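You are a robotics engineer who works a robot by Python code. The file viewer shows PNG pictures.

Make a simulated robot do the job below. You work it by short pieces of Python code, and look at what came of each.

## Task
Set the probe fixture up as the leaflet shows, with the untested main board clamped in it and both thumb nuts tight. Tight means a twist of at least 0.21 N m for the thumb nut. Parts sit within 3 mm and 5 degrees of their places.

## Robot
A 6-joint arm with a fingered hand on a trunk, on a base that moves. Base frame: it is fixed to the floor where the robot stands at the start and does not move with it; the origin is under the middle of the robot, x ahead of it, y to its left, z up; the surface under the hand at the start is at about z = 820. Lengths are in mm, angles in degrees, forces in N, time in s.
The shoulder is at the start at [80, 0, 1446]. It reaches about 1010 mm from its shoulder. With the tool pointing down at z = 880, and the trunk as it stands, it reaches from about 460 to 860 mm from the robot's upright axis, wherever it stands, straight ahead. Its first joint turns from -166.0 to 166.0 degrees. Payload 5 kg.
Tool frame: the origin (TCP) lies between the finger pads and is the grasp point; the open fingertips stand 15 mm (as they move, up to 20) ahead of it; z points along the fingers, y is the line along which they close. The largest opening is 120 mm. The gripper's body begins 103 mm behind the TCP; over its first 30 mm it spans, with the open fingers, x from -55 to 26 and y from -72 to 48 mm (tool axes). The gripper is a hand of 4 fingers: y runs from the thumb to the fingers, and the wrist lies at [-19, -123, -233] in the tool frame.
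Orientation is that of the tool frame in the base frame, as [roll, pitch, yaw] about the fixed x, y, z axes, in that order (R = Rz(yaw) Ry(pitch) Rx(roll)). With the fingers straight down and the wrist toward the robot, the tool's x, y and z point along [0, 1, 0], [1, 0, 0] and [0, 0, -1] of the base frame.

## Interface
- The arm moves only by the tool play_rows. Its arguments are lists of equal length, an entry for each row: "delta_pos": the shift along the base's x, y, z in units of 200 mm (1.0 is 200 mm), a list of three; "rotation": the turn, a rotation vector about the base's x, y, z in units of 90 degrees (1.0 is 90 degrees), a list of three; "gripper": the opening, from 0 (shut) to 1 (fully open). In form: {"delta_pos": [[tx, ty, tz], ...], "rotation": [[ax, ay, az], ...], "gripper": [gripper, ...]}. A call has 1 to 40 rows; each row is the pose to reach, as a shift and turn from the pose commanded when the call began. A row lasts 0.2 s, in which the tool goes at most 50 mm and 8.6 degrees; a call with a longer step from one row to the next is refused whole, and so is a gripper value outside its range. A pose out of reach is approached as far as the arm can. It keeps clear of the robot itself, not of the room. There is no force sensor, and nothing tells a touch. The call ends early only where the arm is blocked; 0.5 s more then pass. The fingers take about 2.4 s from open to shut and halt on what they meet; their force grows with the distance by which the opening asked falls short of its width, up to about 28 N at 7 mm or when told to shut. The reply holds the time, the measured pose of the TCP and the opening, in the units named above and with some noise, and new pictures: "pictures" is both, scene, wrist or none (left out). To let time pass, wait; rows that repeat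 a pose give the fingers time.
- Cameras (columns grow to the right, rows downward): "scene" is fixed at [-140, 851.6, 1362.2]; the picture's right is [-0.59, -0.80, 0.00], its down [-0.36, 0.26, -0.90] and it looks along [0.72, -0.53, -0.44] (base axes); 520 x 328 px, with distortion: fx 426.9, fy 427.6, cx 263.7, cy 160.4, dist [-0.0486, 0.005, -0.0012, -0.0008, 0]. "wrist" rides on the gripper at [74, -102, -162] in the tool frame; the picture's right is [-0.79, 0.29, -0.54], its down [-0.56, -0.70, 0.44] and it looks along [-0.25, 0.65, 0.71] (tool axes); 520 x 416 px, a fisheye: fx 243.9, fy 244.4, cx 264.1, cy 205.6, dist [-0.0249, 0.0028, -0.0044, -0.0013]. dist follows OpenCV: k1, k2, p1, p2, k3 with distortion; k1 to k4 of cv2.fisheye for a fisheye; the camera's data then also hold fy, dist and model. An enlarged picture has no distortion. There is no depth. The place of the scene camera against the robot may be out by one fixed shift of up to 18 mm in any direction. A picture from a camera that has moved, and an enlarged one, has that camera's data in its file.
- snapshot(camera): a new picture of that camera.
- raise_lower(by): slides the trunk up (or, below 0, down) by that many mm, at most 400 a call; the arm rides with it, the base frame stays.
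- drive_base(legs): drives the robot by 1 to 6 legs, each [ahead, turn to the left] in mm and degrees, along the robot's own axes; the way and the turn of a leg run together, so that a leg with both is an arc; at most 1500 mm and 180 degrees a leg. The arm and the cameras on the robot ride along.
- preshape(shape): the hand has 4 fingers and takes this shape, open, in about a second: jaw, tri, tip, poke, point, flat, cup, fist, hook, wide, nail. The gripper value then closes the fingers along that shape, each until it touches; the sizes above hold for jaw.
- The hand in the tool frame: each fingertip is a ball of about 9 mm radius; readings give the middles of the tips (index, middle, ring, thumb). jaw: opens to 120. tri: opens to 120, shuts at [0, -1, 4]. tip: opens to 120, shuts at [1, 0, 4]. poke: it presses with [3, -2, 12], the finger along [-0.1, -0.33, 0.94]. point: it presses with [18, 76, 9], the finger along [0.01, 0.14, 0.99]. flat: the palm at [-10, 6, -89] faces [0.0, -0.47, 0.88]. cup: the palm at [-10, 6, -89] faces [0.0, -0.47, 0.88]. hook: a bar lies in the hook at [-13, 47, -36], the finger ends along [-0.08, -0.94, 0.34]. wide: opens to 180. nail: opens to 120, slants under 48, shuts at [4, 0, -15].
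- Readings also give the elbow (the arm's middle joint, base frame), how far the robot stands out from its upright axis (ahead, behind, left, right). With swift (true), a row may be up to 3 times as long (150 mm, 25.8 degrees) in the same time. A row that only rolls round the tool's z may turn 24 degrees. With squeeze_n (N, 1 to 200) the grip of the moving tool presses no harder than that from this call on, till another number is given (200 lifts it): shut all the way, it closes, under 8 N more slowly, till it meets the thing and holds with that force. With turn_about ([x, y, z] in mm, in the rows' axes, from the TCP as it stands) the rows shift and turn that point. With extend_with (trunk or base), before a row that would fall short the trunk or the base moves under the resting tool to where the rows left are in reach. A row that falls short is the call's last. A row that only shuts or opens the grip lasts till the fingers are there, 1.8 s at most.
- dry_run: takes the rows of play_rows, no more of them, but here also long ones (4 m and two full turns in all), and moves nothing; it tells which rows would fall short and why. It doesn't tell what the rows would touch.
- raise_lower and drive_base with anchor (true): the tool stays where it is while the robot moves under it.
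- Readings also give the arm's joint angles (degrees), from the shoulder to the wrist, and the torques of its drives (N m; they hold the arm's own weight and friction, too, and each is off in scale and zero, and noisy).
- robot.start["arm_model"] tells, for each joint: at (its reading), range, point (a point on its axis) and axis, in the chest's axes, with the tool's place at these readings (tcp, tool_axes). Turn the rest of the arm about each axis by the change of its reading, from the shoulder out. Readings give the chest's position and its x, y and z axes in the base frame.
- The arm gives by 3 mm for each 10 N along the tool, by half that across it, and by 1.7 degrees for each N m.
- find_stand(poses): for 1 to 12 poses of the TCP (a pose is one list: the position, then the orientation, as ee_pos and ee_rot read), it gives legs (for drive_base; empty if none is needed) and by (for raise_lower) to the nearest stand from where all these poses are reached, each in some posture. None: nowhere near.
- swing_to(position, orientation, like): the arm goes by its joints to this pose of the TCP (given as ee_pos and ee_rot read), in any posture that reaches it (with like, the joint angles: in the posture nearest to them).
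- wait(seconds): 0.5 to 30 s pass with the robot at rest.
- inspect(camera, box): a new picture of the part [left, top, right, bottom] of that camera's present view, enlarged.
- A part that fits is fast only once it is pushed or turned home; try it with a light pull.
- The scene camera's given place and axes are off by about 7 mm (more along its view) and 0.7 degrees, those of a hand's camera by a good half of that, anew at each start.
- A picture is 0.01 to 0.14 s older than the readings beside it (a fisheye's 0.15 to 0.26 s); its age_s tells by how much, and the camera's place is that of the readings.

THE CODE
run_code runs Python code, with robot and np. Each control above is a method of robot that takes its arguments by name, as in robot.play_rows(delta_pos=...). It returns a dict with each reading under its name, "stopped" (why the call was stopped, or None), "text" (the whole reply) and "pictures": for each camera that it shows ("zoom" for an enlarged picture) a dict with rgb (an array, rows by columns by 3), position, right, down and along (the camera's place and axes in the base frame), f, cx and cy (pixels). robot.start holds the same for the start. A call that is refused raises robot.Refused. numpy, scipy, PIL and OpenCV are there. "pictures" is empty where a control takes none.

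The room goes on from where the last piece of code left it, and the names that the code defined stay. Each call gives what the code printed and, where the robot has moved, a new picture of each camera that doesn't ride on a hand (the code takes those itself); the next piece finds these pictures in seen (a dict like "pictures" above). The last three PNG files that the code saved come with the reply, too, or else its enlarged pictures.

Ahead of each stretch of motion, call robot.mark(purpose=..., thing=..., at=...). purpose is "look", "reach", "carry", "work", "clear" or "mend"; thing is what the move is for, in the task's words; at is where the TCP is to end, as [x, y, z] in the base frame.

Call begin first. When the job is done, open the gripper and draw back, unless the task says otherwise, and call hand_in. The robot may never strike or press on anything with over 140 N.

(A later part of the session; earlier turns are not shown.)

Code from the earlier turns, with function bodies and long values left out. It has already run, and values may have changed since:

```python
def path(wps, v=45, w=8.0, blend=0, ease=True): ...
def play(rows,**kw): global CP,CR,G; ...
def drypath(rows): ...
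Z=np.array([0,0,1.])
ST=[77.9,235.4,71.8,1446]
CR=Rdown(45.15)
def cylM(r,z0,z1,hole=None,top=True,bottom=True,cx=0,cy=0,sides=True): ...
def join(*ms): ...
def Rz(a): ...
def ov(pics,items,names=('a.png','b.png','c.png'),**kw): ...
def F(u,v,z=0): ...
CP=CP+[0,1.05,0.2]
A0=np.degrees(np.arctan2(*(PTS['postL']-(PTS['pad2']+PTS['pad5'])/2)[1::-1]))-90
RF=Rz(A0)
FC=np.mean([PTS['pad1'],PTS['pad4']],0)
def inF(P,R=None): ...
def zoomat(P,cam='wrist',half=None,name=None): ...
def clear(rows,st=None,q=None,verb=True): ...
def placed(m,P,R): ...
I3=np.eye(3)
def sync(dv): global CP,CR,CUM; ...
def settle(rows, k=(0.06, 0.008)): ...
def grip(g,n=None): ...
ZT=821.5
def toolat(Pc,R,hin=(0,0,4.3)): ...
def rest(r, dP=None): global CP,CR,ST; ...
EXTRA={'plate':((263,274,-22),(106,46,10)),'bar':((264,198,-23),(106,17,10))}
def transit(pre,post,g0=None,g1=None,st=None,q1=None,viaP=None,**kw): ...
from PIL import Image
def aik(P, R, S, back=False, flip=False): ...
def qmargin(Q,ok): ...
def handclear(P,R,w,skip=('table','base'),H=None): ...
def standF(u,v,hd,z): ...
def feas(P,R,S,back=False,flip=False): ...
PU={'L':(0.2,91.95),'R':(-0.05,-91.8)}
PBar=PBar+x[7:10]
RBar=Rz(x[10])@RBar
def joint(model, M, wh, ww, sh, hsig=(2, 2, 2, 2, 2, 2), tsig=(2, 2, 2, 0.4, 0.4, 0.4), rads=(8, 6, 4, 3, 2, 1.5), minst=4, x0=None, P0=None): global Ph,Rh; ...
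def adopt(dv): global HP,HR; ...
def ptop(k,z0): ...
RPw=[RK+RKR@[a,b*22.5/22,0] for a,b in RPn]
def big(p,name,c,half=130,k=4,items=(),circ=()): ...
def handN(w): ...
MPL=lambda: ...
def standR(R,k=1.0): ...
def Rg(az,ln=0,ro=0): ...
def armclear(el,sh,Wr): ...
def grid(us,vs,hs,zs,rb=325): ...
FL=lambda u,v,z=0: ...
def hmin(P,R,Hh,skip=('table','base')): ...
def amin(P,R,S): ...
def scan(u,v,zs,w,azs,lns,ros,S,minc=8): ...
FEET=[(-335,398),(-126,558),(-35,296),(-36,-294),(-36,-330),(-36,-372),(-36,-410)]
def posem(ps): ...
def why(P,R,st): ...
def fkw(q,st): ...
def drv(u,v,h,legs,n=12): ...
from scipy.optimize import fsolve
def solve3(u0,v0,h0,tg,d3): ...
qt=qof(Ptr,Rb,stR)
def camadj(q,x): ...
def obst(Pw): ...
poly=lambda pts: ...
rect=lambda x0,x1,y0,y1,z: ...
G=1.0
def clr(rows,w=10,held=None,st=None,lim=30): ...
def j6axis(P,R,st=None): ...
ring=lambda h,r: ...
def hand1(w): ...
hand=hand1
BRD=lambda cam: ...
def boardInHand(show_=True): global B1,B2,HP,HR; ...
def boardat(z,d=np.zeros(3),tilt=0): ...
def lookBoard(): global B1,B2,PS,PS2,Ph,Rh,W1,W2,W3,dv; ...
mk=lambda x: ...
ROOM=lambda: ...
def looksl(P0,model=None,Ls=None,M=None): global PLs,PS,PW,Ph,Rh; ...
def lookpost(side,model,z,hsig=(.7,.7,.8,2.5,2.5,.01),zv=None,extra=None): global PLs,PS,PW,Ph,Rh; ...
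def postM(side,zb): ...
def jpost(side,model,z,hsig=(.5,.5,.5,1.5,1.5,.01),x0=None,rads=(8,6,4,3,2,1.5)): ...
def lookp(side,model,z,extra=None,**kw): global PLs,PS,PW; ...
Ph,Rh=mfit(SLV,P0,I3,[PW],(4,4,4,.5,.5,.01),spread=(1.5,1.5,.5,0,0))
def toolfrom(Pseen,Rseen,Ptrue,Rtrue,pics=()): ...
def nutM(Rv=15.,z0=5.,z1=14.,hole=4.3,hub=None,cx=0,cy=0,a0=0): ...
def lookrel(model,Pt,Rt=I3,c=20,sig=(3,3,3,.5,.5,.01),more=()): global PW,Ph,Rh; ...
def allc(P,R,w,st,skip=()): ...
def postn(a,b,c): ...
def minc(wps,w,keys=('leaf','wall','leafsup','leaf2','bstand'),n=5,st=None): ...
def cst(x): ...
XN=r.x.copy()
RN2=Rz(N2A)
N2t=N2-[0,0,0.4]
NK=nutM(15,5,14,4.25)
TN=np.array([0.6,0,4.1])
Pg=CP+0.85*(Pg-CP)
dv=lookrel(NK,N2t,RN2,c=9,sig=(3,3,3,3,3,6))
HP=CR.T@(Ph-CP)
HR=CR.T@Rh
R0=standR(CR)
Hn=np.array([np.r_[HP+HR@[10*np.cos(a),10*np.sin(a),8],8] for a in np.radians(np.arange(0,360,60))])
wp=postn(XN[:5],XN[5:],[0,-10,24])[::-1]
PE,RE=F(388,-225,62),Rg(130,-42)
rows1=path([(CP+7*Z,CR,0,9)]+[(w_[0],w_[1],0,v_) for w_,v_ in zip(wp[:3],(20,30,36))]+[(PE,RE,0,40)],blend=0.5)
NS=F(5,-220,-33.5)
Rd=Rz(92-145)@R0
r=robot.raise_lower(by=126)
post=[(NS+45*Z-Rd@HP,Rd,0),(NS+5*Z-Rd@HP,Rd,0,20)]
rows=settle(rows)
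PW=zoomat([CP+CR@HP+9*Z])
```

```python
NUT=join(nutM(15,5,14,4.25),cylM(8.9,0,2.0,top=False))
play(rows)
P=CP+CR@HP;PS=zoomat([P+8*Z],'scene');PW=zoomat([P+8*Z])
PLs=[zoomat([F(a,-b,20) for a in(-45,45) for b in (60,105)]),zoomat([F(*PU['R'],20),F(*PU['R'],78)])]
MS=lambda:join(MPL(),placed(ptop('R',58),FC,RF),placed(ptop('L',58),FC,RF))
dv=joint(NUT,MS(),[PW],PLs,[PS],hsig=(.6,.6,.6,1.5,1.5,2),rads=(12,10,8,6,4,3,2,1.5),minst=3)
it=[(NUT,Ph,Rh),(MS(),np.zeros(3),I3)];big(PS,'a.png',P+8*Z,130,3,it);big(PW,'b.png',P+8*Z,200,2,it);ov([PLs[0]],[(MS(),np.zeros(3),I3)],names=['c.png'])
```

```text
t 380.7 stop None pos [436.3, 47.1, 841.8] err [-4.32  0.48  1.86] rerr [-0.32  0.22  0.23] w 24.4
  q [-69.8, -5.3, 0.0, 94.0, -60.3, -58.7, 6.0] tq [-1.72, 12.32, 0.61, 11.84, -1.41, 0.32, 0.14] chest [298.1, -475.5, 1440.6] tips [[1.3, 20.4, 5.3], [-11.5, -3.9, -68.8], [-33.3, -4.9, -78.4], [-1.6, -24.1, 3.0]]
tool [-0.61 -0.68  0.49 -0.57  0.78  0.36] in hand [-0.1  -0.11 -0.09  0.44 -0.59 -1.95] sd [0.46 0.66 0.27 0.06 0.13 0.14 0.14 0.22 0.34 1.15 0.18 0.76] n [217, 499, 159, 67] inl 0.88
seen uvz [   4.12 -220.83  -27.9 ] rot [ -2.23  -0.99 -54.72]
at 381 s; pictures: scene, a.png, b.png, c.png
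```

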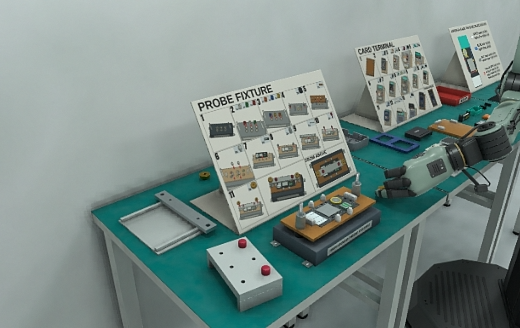

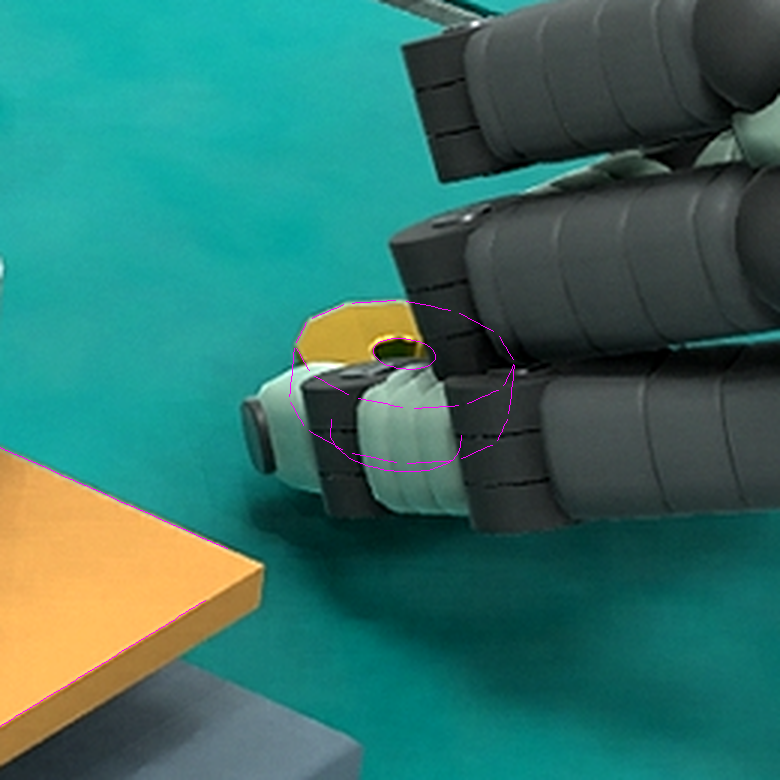

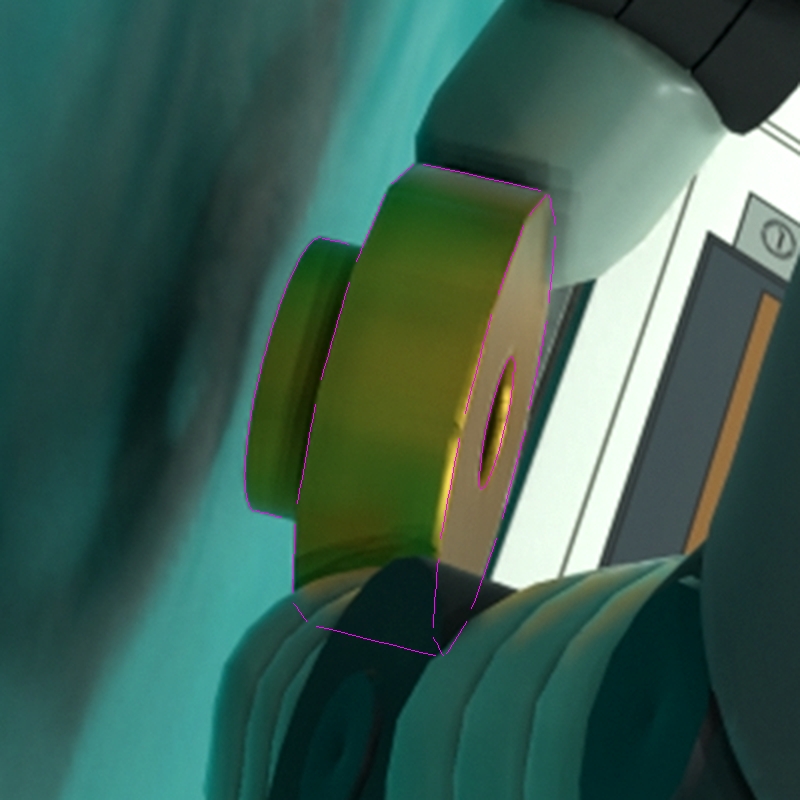

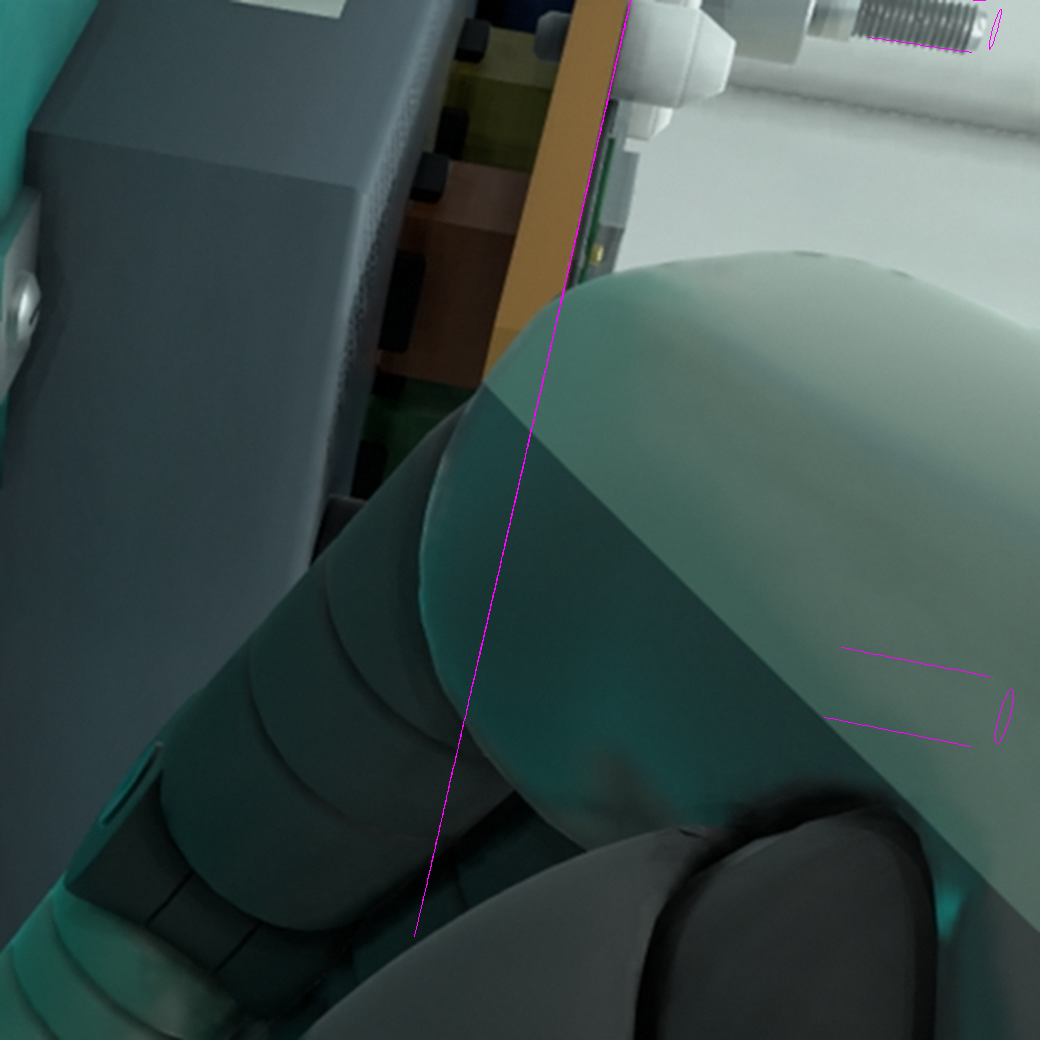

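```python
adopt(dv);R1=standR(CR,0.8);P0=CP+CR@HP
rows=[(P0+dz*Z-R1@HP,R1,0) for dz in (-2.5,-4.5,-5.3)]
play(rows);robot.mark(purpose='clear',thing='first thumb nut',at=[float(x) for x in CP+80*Z]);grip(46/120)
PW=zoomat([P0+3*Z]);big(PW,'b.png',P0+3*Z,200,2,[(NUT,P0-5.5*Z,standR(CR)@HR)])
print(FEET)
```

```text
t 381.7 stop None pos [437.5, 47.3, 835.0] err [-2.53  1.81 -0.14] rerr [ 0.24 -0.71 -0.19] w 24.4
  q [-70.0, -5.8, 0.0, 92.7, -62.9, -57.2, 9.7] tq [-1.51, 12.45, 0.79, 11.01, -1.41, 0.37, 0.2] chest [298.1, -475.5, 1440.6] tips [[1.3, 20.4, 5.3], [-11.5, -3.9, -68.8], [-33.3, -4.9, -78.4], [-1.5, -23.6, 3.3]]
t 383.4 stop None pos [437.6, 47.2, 835.0] err [-2.43  1.71 -0.14] rerr [ 0.19 -0.71 -0.07] w 44.8
  q [-70.0, -5.8, 0.0, 92.7, -62.8, -57.2, 9.7] tq [-1.92, 11.87, 0.64, 11.21, -1.41, 0.29, 0.19] chest [298.1, -475.5, 1440.6] tips [[0.6, 32.6, 5.0], [-10.7, -2.5, -57.9], [-32.9, -8.5, -66.8], [0.7, -32.8, 1.9]]
[(-335, 398), (-126, 558), (-35, 296), (-36, -294), (-36, -330), (-36, -372), (-36, -410)]
at 383 s; pictures: scene, b.png
```

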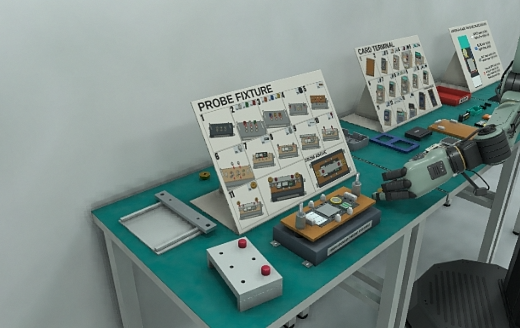

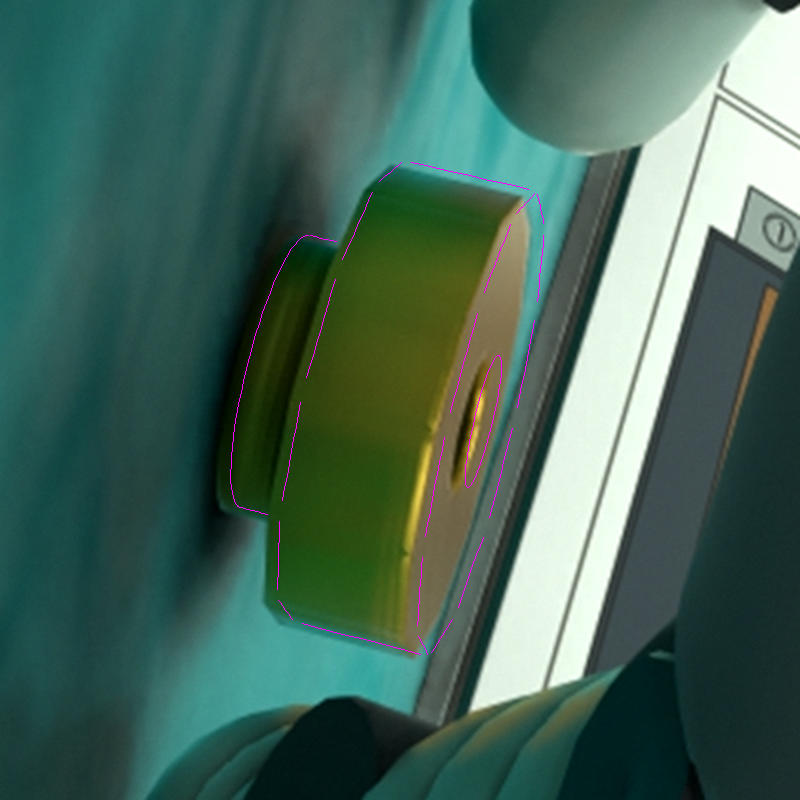

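```python
print(robot.start['arm_model'] if False else [(j.get('range')) for j in robot.start['arm_model']['joints']] if 'joints' in robot.start['arm_model'] else robot.start['arm_model'])
NS=np.r_[P0[:2],ZT-0.3];RNS=standR(CR)@HR;print(inF(NS,RNS));EXTRA['nut2']=((4,-221,-26),(14,14,7))
import time;t0=time.time()
Gd,S=grid(np.arange(-400,-150,20),np.arange(-160,141,20),np.arange(-60,121,15),(1240,1280,1320,1380,1440,1500,1555));print(len(Gd))
sv=EXTRA.pop('nut1');out=scan(385.4,53.5,(-22.5,5),46,range(-170,-115,5),range(36,66,4),(0,),S,minc=0) if False else None
res=[]
Hh=hand(46)
for az in range(-180,180,5):
  for ln in range(-64,65,4):
    R=Rg(az,ln);P=toolat(F(385.4,53.5,-22.5),R,TN);c=handclear(P,R,46,skip=('table',),H=Hh);k=min(c,key=c.get)
    low=((Hh[:,:3]@R.T+P)[:,2]-Hh[:,3]-ZT);
    if c[k]<8 or low[40:].min()<12 or low.min()<0.3: continue
    m=np.minimum(amin(P,R,S),amin(P+25*Z,R,S));j=m.argmax()
    if m[j]>5: res.append((round(min(m[j],c[k]),1),az,ln,k,c[k],round(m[j],1),Gd[j].tolist(),int((m>min(c[k],m[j])-3).sum())))
EXTRA['nut1']=sv;res.sort(key=lambda x:-x[0]);print(*res[:25],sep='\n');print(time.time()-t0)
```

```text
{'at': [-66.94, 48.3, 0.0, 87.44, -37.31, -114.04, 44.69], 'range': [[-164.0, 164.0], [-66.0, 124.0], [0.0, 0.0], [2.0, 147.0], [-164.0, 164.0], [-115.0, 115.0], [-172.0, 172.0]], 'point': [[79.9, -0.3, 105.1], [79.9, -0.3, 0.1], [115.6, 83.6, -81.2], [209.1, 303.1, -241.8], [249.7, 398.4, -190.9], [312.8, 546.8, -25.4], [355.0, 546.8, -81.3]], 'axis': [[0.0001, 0.0002, -1.0], [0.9201, -0.3917, 0.0], [0.0, 0.0, 0.0], [0.9201, -0.3917, 0.0], [0.2734, 0.642, 0.7163], [0.5617, -0.7111, 0.4229], [0.6018, 0.0003, -0.7987]], 'slides': [False, False, False, False, False, False, False], 'tcp': [435.8, 566.3, -258.4], 'tool_axes': [[-0.0001, 1.0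, 0.0003], [1.0, 0.0001, -0.0001], [-0.0001, 0.0003, -1.0]]}
uvz [   4.12 -220.83  -33.59] rot [ -0.     0.   -54.73]
7616
(10.5, 90, -4, 'wall', 10.5, np.float64(11.3), [-240.0, -40.0, -45.0, 1555.0], 10)
(np.float64(9.9), 105, -12, 'wall', 11.9, np.float64(9.9), [-240.0, 0.0, 30.0, 1555.0], 5)
(np.float64(9.4), 95, -8, 'wall', 17.3, np.float64(9.4), [-260.0, 0.0, 15.0, 1555.0], 3)
(9.1, 10, -56, 'wall', 9.1, np.float64(18.5), [-300.0, 60.0, 90.0, 1500.0], 1495)
(8.8, 10, -52, 'wall', 8.8, np.float64(9.9), [-360.0, 60.0, 90.0, 1440.0], 442)
(np.float64(7.7), 85, -4, 'wall', 9.5, np.float64(7.7), [-260.0, 60.0, 0.0, 1555.0], 3)
(np.float64(7.5), 110, -16, 'wall', 16.2, np.float64(7.5), [-220.0, 20.0, 45.0, 1555.0], 4)
(np.float64(6.3), 100, -12, 'wall', 22.9, np.float64(6.3), [-260.0, 20.0, 15.0, 1555.0], 5)
28.836929082870483
at 383 s; pictures: none, as the robot has not moved
```

```python
svb=EXTRA.pop('bar');sv=EXTRA.pop('nut1')
Gd,S=grid(np.arange(-420,-200,30),np.arange(-60,121,30),np.arange(0,121,15),(1280,1340,1400,1460,1520));print(len(Gd))
Hh=hand(42);res=[]
for az in list(range(0,46,3))+list(range(-170,-115,3)):
  for ln in (range(-72,-30,3) if az>=0 else range(30,72,3)):
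   for ro in (-6,0,6):
    R=Rg(az,ln,ro);P=toolat(F(385.4,53.5,-22.5),R,TN);c=handclear(P,R,42,skip=('table',),H=Hh);k=min(c,key=c.get)
    low=((Hh[:,:3]@R.T+P)[:,2]-Hh[:,3]-ZT);
    if c[k]<6 or low[40:].min()<8: continue
    m=np.minimum(amin(P,R,S),amin(P+25*Z,R,S));j=m.argmax()
    if m[j]>5: res.append((round(float(min(m[j],c[k])),1),az,ln,ro,{a:c[a] for a in sorted(c,key=c.get)[:3]},round(float(m[j]),1),Gd[j].tolist(),int((m>min(c[k],m[j])-1).sum()),round(float(low.min()),1)))
EXTRA['nut1']=sv;EXTRA['bar']=svb;res.sort(key=lambda x:-x[0]);print(*res[:16],sep='\n');print();print(*[r for r in res if r[3]==0][:8],sep='\n');print();print(*[r for r in res if r[1]<0][:5],sep='\n')
```

```text
1365
(11.6, 12, -57, 0, {'wall': 11.6, 'stand': 14.1, 'leaf': 16.4}, 16.6, [-420.0, 60.0, 90.0, 1340.0], 331, 1.3)
(11.4, 9, -54, 6, {'wall': 11.4, 'stand': 12.2, 'leaf': 12.7}, 15.6, [-390.0, 60.0, 90.0, 1400.0], 270, -1.8)
(10.3, 18, -60, -6, {'leaf': 10.3, 'wall': 12.1, 'stand': 15.6}, 12.3, [-330.0, 60.0, 105.0, 1460.0], 140, -1.0)
(9.9, 15, -60, -6, {'wall': 9.9, 'stand': 15.6, 'leaf': 20.0}, 18.3, [-420.0, 60.0, 90.0, 1340.0], 458, -1.0)
(9.0, 15, -57, -6, {'wall': 9.0, 'leaf': 12.8, 'stand': 25.7}, 12.6, [-390.0, 60.0, 90.0, 1400.0], 231, -1.1)
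(9.0, -140, 42, -6, {'leafsup': 9.0, 'wall': 13.1, 'stand': 59.9}, 20.7, [-330.0, 60.0, 75.0, 1280.0], 41, -2.0)
(8.9, 6, -51, 6, {'wall': 8.9, 'leaf': 13.9, 'stand': 22.1}, 14.9, [-390.0, 60.0, 90.0, 1400.0], 400, -1.8)
(8.9, 9, -57, 0, {'wall': 8.9, 'stand': 14.1, 'leaf': 26.2}, 22.9, [-330.0, 60.0, 90.0, 1460.0], 572, 1.3)
(8.8, 6, -54, 6, {'wall': 8.8, 'stand': 12.2, 'leaf': 22.7}, 21.6, [-360.0, 60.0, 105.0, 1400.0], 565, -1.8)
(8.8, 12, -54, 0, {'leaf': 8.8, 'wall': 11.4, 'stand': 24.2}, 10.5, [-390.0, 60.0, 90.0, 1400.0], 114, 1.3)
(8.7, 9, -54, 0, {'wall': 8.7, 'leaf': 18.3, 'stand': 24.2}, 16.2, [-420.0, 60.0, 90.0, 1340.0], 427, 1.3)
(8.5, 9, -51, 0, {'wall': 8.5, 'leaf': 9.4, 'leafsup': 34.1}, 9.4, [-390.0, 60.0, 90.0, 1400.0], 55, 1.3)
(7.9, 12, -60, -6, {'wall': 7.9, 'stand': 15.6, 'leaf': 29.8}, 24.4, [-390.0, 60.0, 105.0, 1340.0], 586, -1.0)
(7.6, -143, 42, -6, {'wall': 7.6, 'leafsup': 12.4, 'stand': 58.0}, 16.7, [-300.0, 60.0, 90.0, 1280.0], 21, -2.0)
(7.5, -137, 45, 0, {'leafsup': 7.5, 'wall': 10.7, 'stand': 50.8}, 21.5, [-330.0, 60.0, 75.0, 1280.0], 70, 0.4)
(7.1, 12, -57, -6, {'wall': 7.1, 'leaf': 22.3, 'stand': 25.7}, 18.4, [-360.0, 60.0, 105.0, 1400.0], 531, -1.1)

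(11.6, 12, -57, 0, {'wall': 11.6, 'stand': 14.1, 'leaf': 16.4}, 16.6, [-420.0, 60.0, 90.0, 1340.0], 331, 1.3)
(8.9, 9, -57, 0, {'wall': 8.9, 'stand': 14.1, 'leaf': 26.2}, 22.9, [-330.0, 60.0, 90.0, 1460.0], 572, 1.3)
(8.8, 12, -54, 0, {'leaf': 8.8, 'wall': 11.4, 'stand': 24.2}, 10.5, [-390.0, 60.0, 90.0, 1400.0], 114, 1.3)
(8.7, 9, -54, 0, {'wall': 8.7, 'leaf': 18.3, 'stand': 24.2}, 16.2, [-420.0, 60.0, 90.0, 1340.0], 427, 1.3)
(8.5, 9, -51, 0, {'wall': 8.5, 'leaf': 9.4, 'leafsup': 34.1}, 9.4, [-390.0, 60.0, 90.0, 1400.0], 55, 1.3)
(7.5, -137, 45, 0, {'leafsup': 7.5, 'wall': 10.7, 'stand': 50.8}, 21.5, [-330.0, 60.0, 75.0, 1280.0], 70, 0.4)
(6.4, 15, -57, 0, {'leaf': 6.4, 'wall': 13.9, 'stand': 14.1}, 10.0, [-420.0, 60.0, 75.0, 1400.0], 343, 1.3)
(6.2, 6, -57, 0, {'wall': 6.2, 'stand': 14.1, 'leafsup': 35.2}, 27.8, [-360.0, 60.0, 90.0, 1400.0], 601, 1.3)

(9.0, -140, 42, -6, {'leafsup': 9.0, 'wall': 13.1, 'stand': 59.9}, 20.7, [-330.0, 60.0, 75.0, 1280.0], 41, -2.0)
(7.6, -143, 42, -6, {'wall': 7.6, 'leafsup': 12.4, 'stand': 58.0}, 16.7, [-300.0, 60.0, 90.0, 1280.0], 21, -2.0)
(7.5, -137, 45, 0, {'leafsup': 7.5, 'wall': 10.7, 'stand': 50.8}, 21.5, [-330.0, 60.0, 75.0, 1280.0], 70, 0.4)
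(7.1, -140, 39, -6, {'wall': 7.1, 'leafsup': 9.2, 'stand': 66.6}, 21.3, [-270.0, 60.0, 90.0, 1340.0], 59, -2.0)
(6.4, -137, 39, -6, {'leafsup': 6.4, 'wall': 12.3, 'stand': 68.7}, 24.3, [-330.0, 60.0, 90.0, 1280.0], 104, -2.0)
at 383 s; pictures: none, as the robot has not moved
```

```python
svb=EXTRA.pop('bar');sv=EXTRA.pop('nut1')
Gd,S=grid(np.arange(-520,-230,30),np.arange(-120,121,30),np.arange(0,121,15),(1340,1400,1460,1520,1555));print(len(Gd))
AZ=np.arange(-180,180,10)
def azrange(u,v,z,S):
    M=[]
    for az in AZ:
        R=Rg(az,0);P=toolat(F(u,v,z),R,TN);Q,ok,el,sh,Wr=aik(P,R,S);m=amin(P,R,S);m=np.where((np.abs(Q[:,5])>15)&(Q[:,3]>20),m,-9);M.append(m>6)
    M=np.array(M).T;M2=np.c_[M,M];run=np.zeros(len(M),int);best=run.copy();end=run.copy()
    for i in range(M2.shape[1]):
        run=np.where(M2[:,i],run+1,0);b=run>best;best=np.where(b,run,best);end=np.where(b,i,end)
    best=np.minimum(best,36);return (best-1)*10,AZ[end%36]
rL,eL=azrange(0,92,78,S);rR,eR=azrange(0,-92,78,S)
R=Rg(12,-57);P=toolat(F(385.4,53.5,-22.5),R,TN);mN=np.minimum(amin(P,R,S),amin(P+25*Z,R,S))
mB={a:np.minimum(amin(F(264.5,198,-10),Rg(a),S),amin(F(264.5,198,60),Rg(a),S)) for a in(-89,91)}
mP={a:np.minimum(amin(F(0,0,54),Rg(a),S),amin(F(0,0,110),Rg(a),S)) for a in(0,180)}
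EXTRA['nut1']=sv;EXTRA['bar']=svb
sc=np.minimum(rL,rR)+0.2*(rL+rR);ok=(mN>13)&(np.maximum(mB[-89],mB[91])>15)&(np.maximum(mP[0],mP[180])>10)
for name,k in (('all',np.ones(len(sc),bool)),('serve',ok)):
    print(name)
    for j in np.argsort(-np.where(k,sc,-1))[:12]: print(Gd[j].astype(int).tolist(),'L',rL[j],eL[j],'R',rR[j],eR[j],'nut1',round(mN[j]),'bar',[round(m[j]) for m in mB.values()],[round(m[j]) for m in mP.values()])
```

```text
2905
all
[-520, -120, 90, 1555] L 290 150 R 270 140 nut1 -198 bar [-198, -198] [66, -198]
[-520, -90, 90, 1555] L 300 150 R 260 130 nut1 -198 bar [-198, -198] [57, -198]
[-520, -60, 90, 1555] L 260 150 R 290 120 nut1 -198 bar [-198, -198] [49, -198]
[-520, -90, 75, 1555] L 280 -180 R 260 140 nut1 -198 bar [-198, -198] [84, -99]
[-520, -60, 75, 1555] L 250 150 R 270 150 nut1 -198 bar [-198, -198] [79, -99]
[-520, -30, 75, 1555] L 240 140 R 280 150 nut1 -198 bar [-198, -198] [70, -99]
[-520, 30, 75, 1555] L 240 130 R 280 110 nut1 -198 bar [-198, -198] [53, -198]
[-520, -120, 75, 1555] L 280 -180 R 240 130 nut1 -198 bar [-198, -198] [84, -99]
[-520, 60, 75, 1555] L 240 130 R 260 100 nut1 -198 bar [-198, -198] [45, -198]
[-520, 90, 75, 1555] L 260 140 R 240 80 nut1 -198 bar [-198, -198] [37, -198]
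[-520, 0, 75, 1555] L 240 130 R 260 120 nut1 -198 bar [-198, -198] [61, -99]
[-490, -90, 90, 1555] L 240 140 R 240 120 nut1 -198 bar [-198, -198] [57, -99]
serve
[-460, 90, 15, 1400] L 110 50 R 120 30 nut1 15 bar [17, -41] [20, -99]
[-400, 0, 75, 1400] L 110 60 R 110 30 nut1 14 bar [17, -41] [16, -99]
[-280, 60, 45, 1555] L 90 80 R 170 40 nut1 15 bar [22, -42] [36, -99]
[-460, 90, 0, 1400] L 100 50 R 110 30 nut1 14 bar [17, -41] [10, -99]
[-370, 60, 60, 1460] L 90 60 R 140 40 nut1 16 bar [18, -41] [25, -99]
[-310, 60, 60, 1520] L 90 70 R 110 -10 nut1 16 bar [21, -41] [29, -99]
[-280, 60, 60, 1555] L 90 70 R 100 -30 nut1 16 bar [26, -42] [16, -99]
[-280, 30, 60, 1555] L 90 80 R 100 -20 nut1 14 bar [24, -42] [29, -99]
[-250, 30, 60, 1555] L 90 80 R 90 -40 nut1 13 bar [19, -42] [13, -99]
[-310, 30, 60, 1520] L 80 70 R 120 10 nut1 14 bar [20, -42] [28, -99]
[-340, 60, 45, 1520] L 70 70 R 170 50 nut1 15 bar [24, -42] [32, -99]
[-400, 30, 75, 1400] L 110 50 R 80 0 nut1 15 bar [16, -41] [20, -99]
at 383 s; pictures: none, as the robot has not moved
```

```python
svb=EXTRA.pop('bar');sv=EXTRA.pop('nut1')
ZS_=(1240,1280,1320,1360,1400,1450,1500,1555)
Gd,S=grid(np.arange(-560,-250,20),np.arange(-40,141,20),np.arange(15,121,15),ZS_);nz=len(ZS_);print(len(Gd))
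St=S[nz-1::nz];Gt=Gd[nz-1::nz]
rL,eL=azrange(0,92,78,St);rR,eR=azrange(0,-92,78,St)
R=Rg(12,-57);P=toolat(F(385.4,53.5,-22.5),R,TN);mN=np.minimum(amin(P,R,S),amin(P+25*Z,R,S)).reshape(-1,nz)
mB=np.minimum(amin(F(264.5,198,-10),Rg(-89),S),amin(F(264.5,198,60),Rg(-89),S)).reshape(-1,nz)
mP=np.minimum(amin(F(0,0,54),Rg(0),S),amin(F(0,0,110),Rg(0),S)).reshape(-1,nz)
EXTRA['nut1']=sv;EXTRA['bar']=svb
ok=(mN.max(1)>13)&(np.minimum(mB,mP).max(1)>12);sc=np.minimum(rL,rR)+0.2*(rL+rR)
for j in np.argsort(-np.where(ok,sc,-1))[:20]: print(Gt[j,:3].astype(int).tolist(),'L',rL[j],eL[j],'R',rR[j],eR[j],'nut1',np.maximum(mN[j],0).round().astype(int).tolist(),'bar',np.maximum(0,np.minimum(mB[j],mP[j])).round().astype(int).tolist())
```

```text
7008
[-460, 60, 60] L 200 100 R 220 90 nut1 [15, 15, 16, 0, 0, 0, 0, 0] bar [0, 0, 3, 18, 0, 0, 0, 0]
[-480, 80, 45] L 200 100 R 220 90 nut1 [15, 16, 16, 0, 0, 0, 0, 0] bar [0, 0, 4, 18, 0, 0, 0, 0]
[-440, 40, 75] L 200 100 R 220 90 nut1 [14, 15, 15, 0, 0, 0, 0, 0] bar [0, 0, 3, 18, 0, 0, 0, 0]
[-480, 100, 45] L 190 90 R 230 90 nut1 [16, 17, 17, 0, 0, 0, 0, 0] bar [0, 0, 4, 18, 0, 0, 0, 0]
[-460, 80, 60] L 190 90 R 220 90 nut1 [16, 16, 17, 0, 0, 0, 0, 0] bar [0, 0, 4, 18, 0, 0, 0, 0]
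[-460, 60, 45] L 190 90 R 210 80 nut1 [14, 14, 15, 15, 0, 0, 0, 0] bar [0, 0, 1, 14, 11, 0, 0, 0]
[-440, 80, 60] L 190 90 R 210 80 nut1 [16, 16, 16, 17, 0, 0, 0, 0] bar [0, 0, 1, 13, 23, 0, 0, 0]
[-440, 60, 60] L 190 90 R 210 80 nut1 [15, 15, 15, 16, 0, 0, 0, 0] bar [0, 0, 1, 13, 23, 0, 0, 0]
[-480, 100, 30] L 190 90 R 210 80 nut1 [15, 16, 16, 17, 0, 0, 0, 0] bar [0, 0, 2, 17, 7, 0, 0, 0]
[-460, 80, 45] L 190 90 R 210 80 nut1 [15, 15, 16, 16, 0, 0, 0, 0] bar [0, 0, 1, 14, 25, 0, 0, 0]
[-400, 0, 75] L 190 100 R 200 80 nut1 [4, 11, 12, 13, 14, 0, 0, 0] bar [0, 0, 0, 7, 16, 0, 0, 0]
[-420, 60, 60] L 190 90 R 200 70 nut1 [14, 15, 15, 15, 16, 0, 0, 0] bar [0, 0, 0, 7, 16, 12, 0, 0]
[-440, 20, 60] L 190 100 R 200 80 nut1 [12, 13, 13, 14, 0, 0, 0, 0] bar [0, 0, 1, 14, 0, 0, 0, 0]
[-460, 40, 45] L 190 100 R 200 80 nut1 [13, 13, 14, 15, 0, 0, 0, 0] bar [0, 0, 1, 15, 0, 0, 0, 0]
[-420, 80, 60] L 190 90 R 200 70 nut1 [15, 16, 16, 17, 17, 0, 0, 0] bar [0, 0, 0, 7, 17, 31, 0, 0]
[-420, 0, 75] L 190 100 R 200 80 nut1 [10, 12, 13, 14, 0, 0, 0, 0] bar [0, 0, 1, 14, 0, 0, 0, 0]
[-420, 20, 75] L 190 100 R 200 80 nut1 [13, 13, 14, 14, 0, 0, 0, 0] bar [0, 0, 1, 13, 0, 0, 0, 0]
[-420, 20, 60] L 190 100 R 200 80 nut1 [8, 12, 13, 13, 14, 0, 0, 0] bar [0, 0, 0, 7, 17, 0, 0, 0]
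[-440, 0, 60] L 190 100 R 200 80 nut1 [8, 12, 12, 13, 0, 0, 0, 0] bar [0, 0, 1, 14, 0, 0, 0, 0]
[-400, 60, 60] L 180 90 R 200 70 nut1 [10, 14, 15, 15, 16, 0, 0, 0] bar [0, 0, 0, 2, 11, 24, 0, 0]
at 383 s; pictures: none, as the robot has not moved
```

```python
print([inF(p) for p in RPw],inF(PBar,RBar))
svb=EXTRA.pop('bar');sv=EXTRA.pop('nut1')
for z in (1400,1440,1555):
    st=standF(-425,70,60,z);print('z',z)
    print(' bar',why(F(264.5,198,-10),Rg(-89),st),'|',why(F(264.5,198,60),Rg(-89),st),'|',why(F(0,0,54),Rg(0),st),'|',why(F(0,0,110),Rg(0),st))
    R=Rg(12,-57);P=toolat(F(385.4,53.5,-22.5),R,TN);print(' nut1',why(P,R,st))
    for nm,(u,v,zs) in dict(pinA=(45,206,(14,70)),pinB=(-42,226,(14,70)),holeL=(0,56,(66,115)),holeR=(0,-56,(66,115)),nut2=(4,-221,(-22,20)),postL=(0,92,(68,90)),postR=(0,-92,(68,90))).items():
        oks=[az for az in range(-180,180,15) if min(feas(toolat(F(u,v,zz),Rg(az),TN),Rg(az),[st])[0] for zz in zs)>3];print('  ',nm,oks)
EXTRA['nut1']=sv;EXTRA['bar']=svb
```

```text
['uvz [ 45.27 205.7    6.79]', 'uvz [-42.47 225.75   6.79]'] uvz [264.48 198.   -13.19] rot [0.   0.   1.24]
z 1400
 bar leaf 123@17 q[ 44  46  40 -36 -95 105] | leaf 137@17 q[  44   44   54  -37 -106   97] | table 99@0 q[ 91  -6 128  18 -90 -26] | table 100@0 q[  91   -1  134   18 -100  -22]
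 nut1 leaf 16@18 q[ 53  44  25 -74 -40  23]
   pinA [-45, -30, -15, 0, 15, 30, 45, 60]
   pinB [30, 45, 60]
   holeL [-60, -45, -30, -15, 0, 15, 30]
   holeR [-75, -60, -45, -30, -15, 0, 15]
   nut2 [-120, -105, -90, -75, -60, -45, -30, -15, 0, 15, 30, 45]
   postL [-60, -45, -30, -15, 0, 15, 30, 45]
   postR [-90, -75, -60, -45, -30, -15, 0, 15, 30]
z 1440
 bar leaf 125@17 q[ 44  50  23 -36 -86 112] | leaf 138@18 q[  44   44   47  -36 -100  101] | table 139@0 q[ 91  -8 123  18 -83 -28] | table 139@0 q[ 91  -4 130  18 -93 -25]
 nut1 FAR
   pinA [-60, -45, -30, -15, 0, 15, 30, 45, 60, 75]
   pinB [-45, 30, 45, 60, 75]
   holeL [-60, -45, -30, -15, 0, 15, 30, 45]
   holeR [-75, -60, -45, -30, -15, 0, 15, 30]
   nut2 [-135, -120, -105, -90, -75, -60, -45, -30, -15, 0, 15, 30, 45, 60]
   postL [-60, -45, -30, -15, 0, 15, 30, 45]
   postR [-90, -75, -60, -45, -30, -15, 0, 15, 30]
z 1555
 bar FAR | FAR | postR 208@20 q[ 91 -10 106  20 -64 -35] | table 255@0 q[ 91 -10 115  19 -73 -32]
 nut1 FAR
   pinA [-90, -75, -60, -45, -30, -15, 0, 15, 30, 45, 60, 75, 90, 105, 120]
   pinB [-75, -60, 30, 45, 60, 75, 90, 105]
   holeL [-90, -75, -60, -45, -30, -15, 0, 15, 30, 45, 60, 75]
   holeR [-105, -90, -75, -60, -45, -30, -15, 0, 15, 30, 45, 60]
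   nut2 [-150, -135, -120, -105, -90, -75, -60, -45, -30, -15, 0, 15, 30, 45]
   postL [-90, -75, -60, -45, -30, -15, 0, 15, 30, 45, 60, 75, 90]
   postR [-120, -105, -90, -75, -60, -45, -30, -15, 0, 15, 30, 45, 60, 75]
at 383 s; pictures: none, as the robot has not moved
```

```python
u0,v0=(RF.T@(np.r_[ST[:2],0]-FC))[:2];h0=ST[2]-A0;print(u0,v0,h0)
TG=np.array([-428,70,57.])
f=lambda x:drv(u0,v0,h0,[(x[0],x[1]),(x[2],0),(200,TG[2]-h0-x[1])])[-1][:2]-TG[:2]
for t1 in (60,63,66,70):
    x=fsolve(lambda y:f([y[0],t1,y[1]]),[-330,850]);legs=[[float(x[0]),float(t1)],[float(x[1]),0.],[200.,float(TG[2]-h0-t1)]];pp=drv(u0,v0,h0,legs,30)
    print(np.round(legs).tolist(),'feet',[int(np.hypot(pp[:,0]-a,pp[:,1]-b).min()) for a,b in FEET],'umin',pp[:,0].min().round(),'vmin',pp[:,1].min().round())
print(qt);Pt,Rt=fkw(np.array(qt,float),ST);print(inF(Pt))
s=robot.snapshot(camera='wrist');Image.fromarray(np.asarray(s['pictures']['wrist']['rgb']).astype(np.uint8)).resize((1040,832)).save('c.png')
s=robot.snapshot(camera='scene');Image.fromarray(np.asarray(s['pictures']['scene']['rgb']).astype(np.uint8)).resize((1040,656)).save('b.png')
```

```text
-193.09760006144705 -723.6623478657855 29.981644046996706
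[[-610.0, 60.0], [1109.0, 0.0], [200.0, -33.0]] feet [340, 573, 453, 448, 423, 385, 350] umin -484.0 vmin -1228.0
[[-511.0, 63.0], [1032.0, 0.0], [200.0, -36.0]] feet [340, 573, 453, 433, 423, 385, 350] umin -479.0 vmin -1151.0
[[-420.0, 66.0], [962.0, 0.0], [200.0, -39.0]] feet [340, 573, 453, 417, 413, 385, 350] umin -475.0 vmin -1077.0
[[-307.0, 70.0], [877.0, 0.0], [200.0, -43.0]] feet [340, 573, 453, 394, 388, 380, 350] umin -471.0 vmin -985.0
[  3.21  -4.49   0.   140.2    7.92 -87.08  42.  ]
uvz [ 241.8  -412.09  213.55]
at 383 s; pictures: c.png, b.png
```

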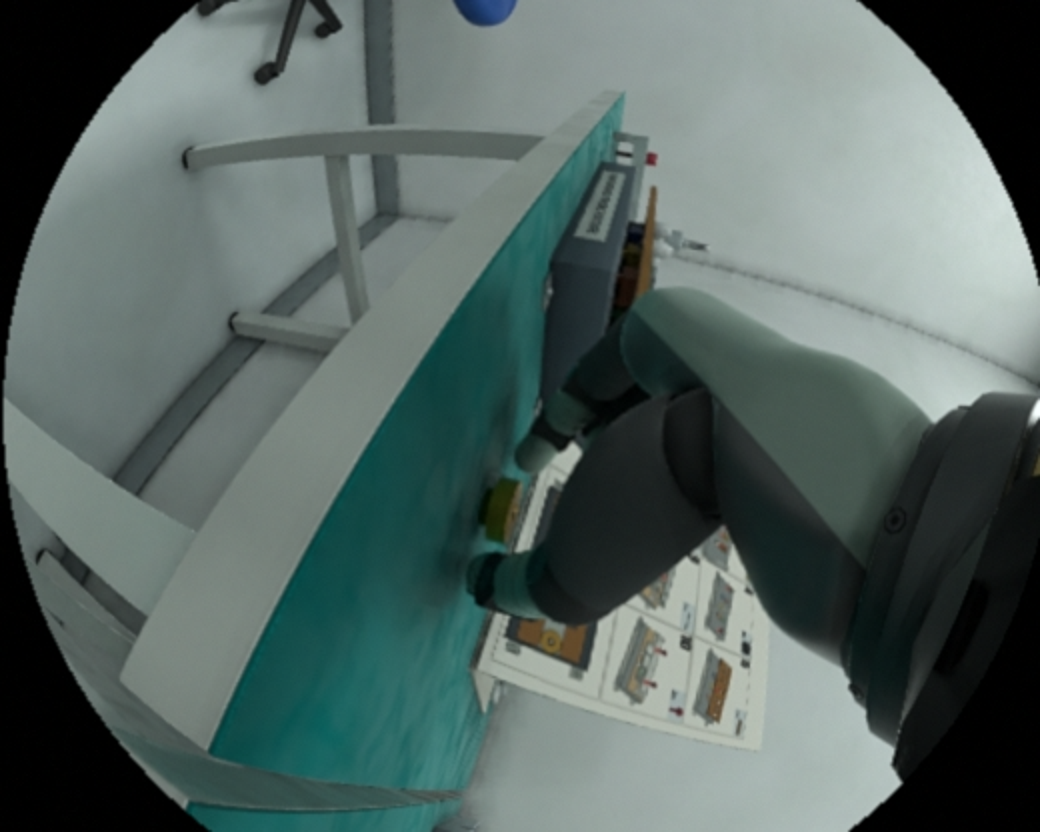

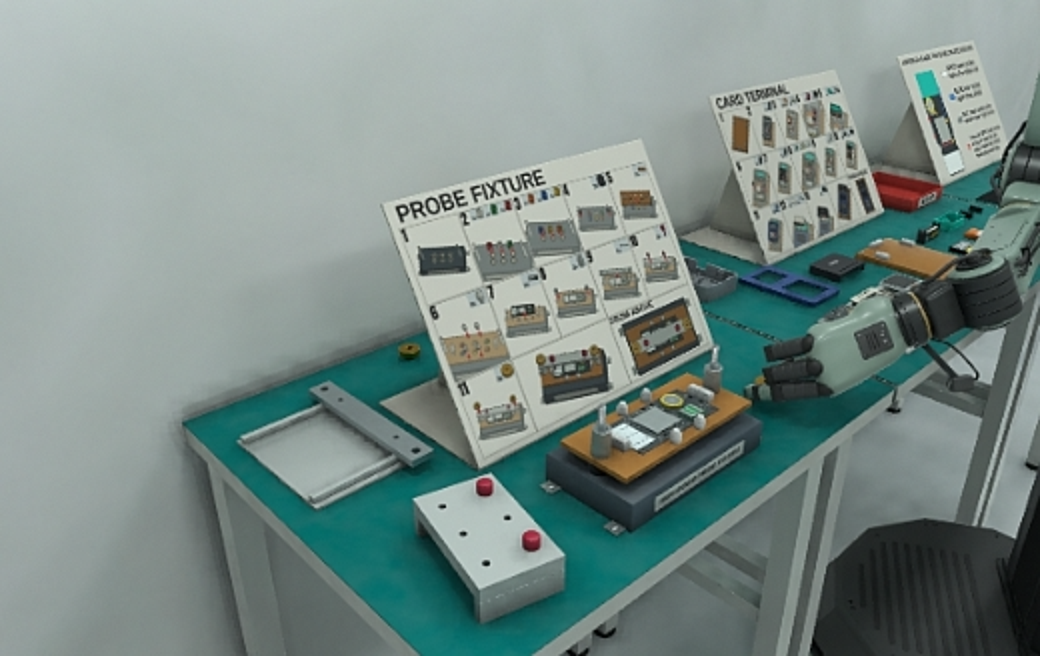

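```python
TG=np.array([-422,66,62.])
x=fsolve(lambda y:drv(u0,v0,h0,[(-235,0),(0,y[0]),(y[1],0),(150,TG[2]-h0-y[0])])[-1][:2]-TG[:2],[63,750]);legs=[[-235.,0.],[0.,float(x[0])],[float(x[1]),0.],[150.,float(TG[2]-h0-x[0])]];pp=drv(u0,v0,h0,legs,30)
print(np.round(legs,1).tolist(),'feet',[int(np.hypot(pp[:,0]-a,pp[:,1]-b).min()) for a,b in FEET],'umin',pp[:,0].min().round())
qt2=np.array([-25,-6,0,136,-5,-85,35.]);Pt,Rt=fkw(qt2,ST);print(inF(Pt))
mm={}
for u,v,h in pp[::3]:
    st=standF(u,v,h,ST[3]);P,R=fkw(qt2,st);c,q=allc(P,R,120,st)
    for k,d in c.items(): mm[k]=min(mm.get(k,1e9),round(d))
print({k:v for k,v in mm.items() if v<110},inF(P))
rows=transit([(CP+35*Z,CR,G,22)],[(Pt,Rt,G)],G,G,margin=35,q1=qt2);clr(rows,w=46,lim=35);b,qs,e=clear(rows);print(len(rows),drypath(rows))
```

```text
[[-235.0, 0.0], [0.0, 64.2], [764.3, 0.0], [150.0, -32.2]] feet [343, 574, 450, 399, 397, 385, 350] umin -453.0
uvz [ 120.58 -305.46  163.55]
{'leaf': 31, 'leafsup': 91, 'next': 101} uvz [-377.77  586.88  163.55]
plan cost 205.9 lim 0.0 len 208.0 {'nut2': 32.6}
{'table': (5.8, 0, 15), 'nut2': (7.2, 0, 15)}
clear {'table': (11.0, 0, 15), 'nut2': (8.5, 0, 15)} ikerr 0.0 qend [-25.  -6.   0. 136.  -5. -85.  35.] J6 min -85.0
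15 every row is in reach
at 383 s; pictures: scene
```

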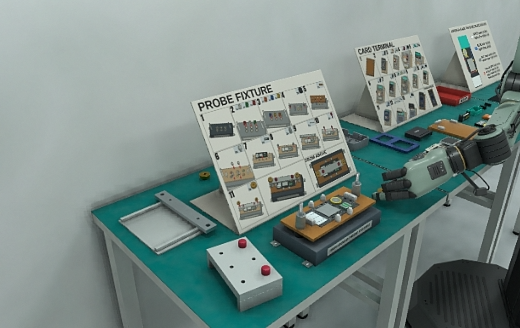

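```python
qt2=np.array([0,-5,0,139,5,-87,42.]);Pt,Rt=fkw(qt2,ST);print(inF(Pt))
mm={};tr=[]
for u,v,h in pp[::3]:
    st=standF(u,v,h,ST[3]);P,R=fkw(qt2,st);c,q=allc(P,R,120,st);tr.append(tuple((RF.T@(P-FC))[:2].round().astype(int).tolist()))
    for k,d in c.items(): mm[k]=min(mm.get(k,1e9),round(d))
print({k:v for k,v in mm.items() if v<110},tr[::3],inF(P))
rows=transit([(CP+35*Z,CR,G,22)],[(Pt,Rt,G)],G,G,margin=35,q1=qt2);clr(rows,w=46,lim=35);b,qs,e=clear(rows);print(len(rows),drypath(rows))
```

```text
uvz [ 232.53 -403.22  197.91]
{'leaf2': 64, 'next': 100} [(233, -403), (171, -438), (110, -474), (49, -509), (-53, -434), (-206, -343), (-381, -309), (-506, -242), (-522, -14), (-539, 215), (-556, 444), (-466, 499), (-369, 538), (-266, 560)] uvz [-231.01  563.35  197.91]
plan cost 372.9 lim 0.0 len 346.0 {'nut2': 35.5}
{'table': (5.7, 0, 15), 'nut2': (7.2, 0, 15)}
clear {'table': (11.0, 0, 15), 'nut2': (8.4, 0, 15)} ikerr 0.0 qend [  0.  -5.   0. 139.   5. -87.  42.] J6 min -87.0
18 every row is in reach
at 383 s; pictures: scene
```

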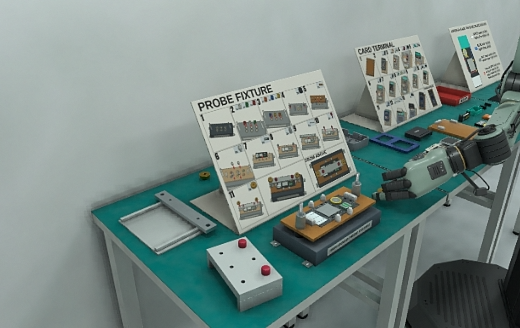

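```python
n1=61
def trydrive(PA,RA):
    mm={};qs=[]
    for u,v,h in pp[:n1:5]:
        st=standF(u,v,h,ST[3]);a=allc(PA,RA,120,st)
        if a is None: return print('far')
        qs.append(a[1])
        for k,d in a[0].items(): mm[k]=min(mm.get(k,1e9),round(d))
    q=a[1];tr=[]
    for u,v,h in pp[n1-1::3]:
        st=standF(u,v,h,ST[3]);P,R=fkw(q,st);c,_=allc(P,R,120,st);tr.append(tuple((RF.T@(P-FC))[:2].round().astype(int).tolist()))
        for k,d in c.items(): mm[k]=min(mm.get(k,1e9),round(d))
    qs=np.array(qs);print({k:v for k,v in mm.items() if v<100},tr[::2],'\n  q0',qs[0].round(),'q1',qs[-1].round(),'minmargin',qmargin(qs,np.ones(len(qs),bool)).min().round(1))
for (u,v,z,az) in ((60,-330,150,0),(60,-330,150,20),(40,-350,150,0),(40,-350,150,-20),(20,-330,140,0)):
    print(u,v,z,az);trydrive(F(u,v,z),Rg(az))
```

```text
60 -330 150 0
{'leaf': 41, 'leafsup': 79, 'postL': 73, 'postR': 59, 'slvL': 95, 'slvR': 87} [(60, -330), (49, -178), (38, -25), (27, 127), (15, 280), (4, 432), (58, 408), (109, 377), (156, 342), (199, 301), (237, 255)] 
  q0 [ -50.    3.   -0.  129.  -42. -117.   55.] q1 [ 44.  27.   0.  93. -28. -95.  42.] minmargin -2.4
60 -330 150 20
{'leaf': 46, 'leafsup': 86, 'postL': 64, 'postR': 64, 'slvL': 90, 'slvR': 90} [(60, -330), (49, -178), (38, -25), (27, 127), (15, 280), (4, 432), (58, 408), (109, 377), (156, 342), (199, 301), (237, 255)] 
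  q0 [ -46.   -1.   -0.  135.  -31. -108.   39.] q1 [ 48.  25.   0.  98. -16. -89.  22.] minmargin 7.5
40 -350 150 0
{'leaf': 38, 'leafsup': 98, 'postL': 79, 'postR': 72, 'slvR': 95} [(40, -350), (29, -198), (18, -45), (7, 107), (-5, 260), (-16, 412), (36, 390), (85, 362), (131, 329), (172, 291), (209, 249)] 
  q0 [ -53.    1.   -0.  133.  -43. -119.   56.] q1 [ 43.  24.   0.  99. -28. -97.  41.] minmargin -4.3
40 -350 150 -20
{'leaf': 39, 'postL': 79, 'postR': 65, 'slvL': 99, 'slvR': 91} [(40, -350), (29, -198), (18, -45), (7, 107), (-5, 260), (-16, 412), (36, 390), (85, 362), (131, 329), (172, 291), (209, 249)] 
  q0 [ -53.    6.   -0.  126.  -49. -130.   70.] q1 [  41.   28.    0.   92.  -37. -105.   59.] minmargin -14.5
20 -330 140 0
{'leaf': 64, 'postL': 74, 'postR': 73, 'pinF0': 95, 'pinF1': 97, 'pinF2': 96, 'slvL': 92, 'slvR': 93} [(20, -330), (9, -178), (-2, -25), (-13, 127), (-25, 280), (-36, 432), (18, 412), (70, 386), (118, 355), (163, 318), (203, 276)] 
  q0 [ -56.    2.   -0.  129.  -44. -120.   60.] q1 [ 40.  24.   0.  98. -29. -97.  44.] minmargin -4.6
at 383 s; pictures: none, as the robot has not moved
```

```python
PA,RA=F(30,-320,160),Rg(25);trydrive(PA,RA)
rows=transit([(CP+35*Z,CR,G,22)],[(PA,RA,G)],G,G,margin=35);clr(rows,w=46,lim=35);b,qs,e=clear(rows);t=drypath(rows);print(len(rows),t)
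assert 'every row' in t
robot.mark(purpose='reach',thing='clamp bar (drive to the left side of the bench)',at=[float(x) for x in F(264.5,198,-10)])
play(rows)
r=robot.drive_base(legs=legs[:2],anchor=True);print(r['text'][:300]);rest(r);print(inF(CP),(RF.T@(np.r_[ST[:2],0]-FC))[:2],ST[2]-A0,pp[n1-1])
```

```text
{'leaf': 77, 'postL': 87, 'postR': 82} [(30, -320), (19, -168), (8, -15), (-3, 137), (-15, 290), (-26, 442), (29, 421), (82, 394), (131, 361), (176, 323), (217, 280)] 
  q0 [ -50.   -1.   -0.  136.  -32. -109.   38.] q1 [ 46.  23.   0. 102. -14. -91.  19.] minmargin 5.9
plan cost 158.3 lim 0.0 len 178.0 {'nut2': 33.2}
{'table': (5.4, 0, 15), 'nut2': (7.2, 0, 15)}
clear {'table': (10.4, 0, 15), 'nut2': (8.2, 0, 15)} ikerr 0.0 qend [ -50.   -1.    0.  136.  -32. -109.   38.] J6 min -109.0
14 every row is in reach
t 386.7 stop None pos [475.9, -51.2, 1013.5] err [-1.94 -0.48 -1.29] rerr [-0.24 -0.38 -0.34] w 44.8
  q [-51.3, -0.4, 0.0, 136.1, -32.7, -109.9, 37.9] tq [-1.55, 12.23, 0.73, 8.86, -0.75, 0.88, 0.17] chest [298.5, -475.6, 1439.3] tips [[0.6, 32.6, 5.0], [-11.0, -4.2, -55.7], [-32.2, -8.0, -65.3], [0.7, -32.8, 1.9]]
time_s: 401.2
ee_pos: [476.2, -48.3, 1014.5]
ee_rot: [180.0, 0.4, 120.6]
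gripper_width: 44.8
shape: tip
fingertips: [[0.6, 32.6, 5.0], [-11.0, -4.2, -55.7], [-32.2, -8.0, -65.3], [0.7, -32.8, 1.9]]
joint angles: [45.1, 23.1, 0.0, 102.6, -14.7, -91.4, 19.4]
joint torques: [-1.66, 23.56, 0.79, 10.32, 
t 401.2 stop None pos [476.2, -48.3, 1014.5] err [0. 0. 0.] rerr [0. 0. 0.] w 44.8
  q [45.1, 23.1, 0.0, 102.6, -14.7, -91.4, 19.4] tq [-1.66, 23.56, 0.79, 10.32, -0.27, 1.15, 0.12] chest [110.3, -611.1, 1439.0] tips [[0.6, 32.6, 5.0], [-11.0, -4.2, -55.7], [-32.2, -8.0, -65.3], [0.7, -32.8, 1.9]]
ST [ 110.3 -611.1  100.2 1439. ]
uvz [  28.61 -317.42  159.71] [-392.68 -840.05] 94.31722103700204 [-396.65 -841.1    94.19]
at 401 s; pictures: scene
```

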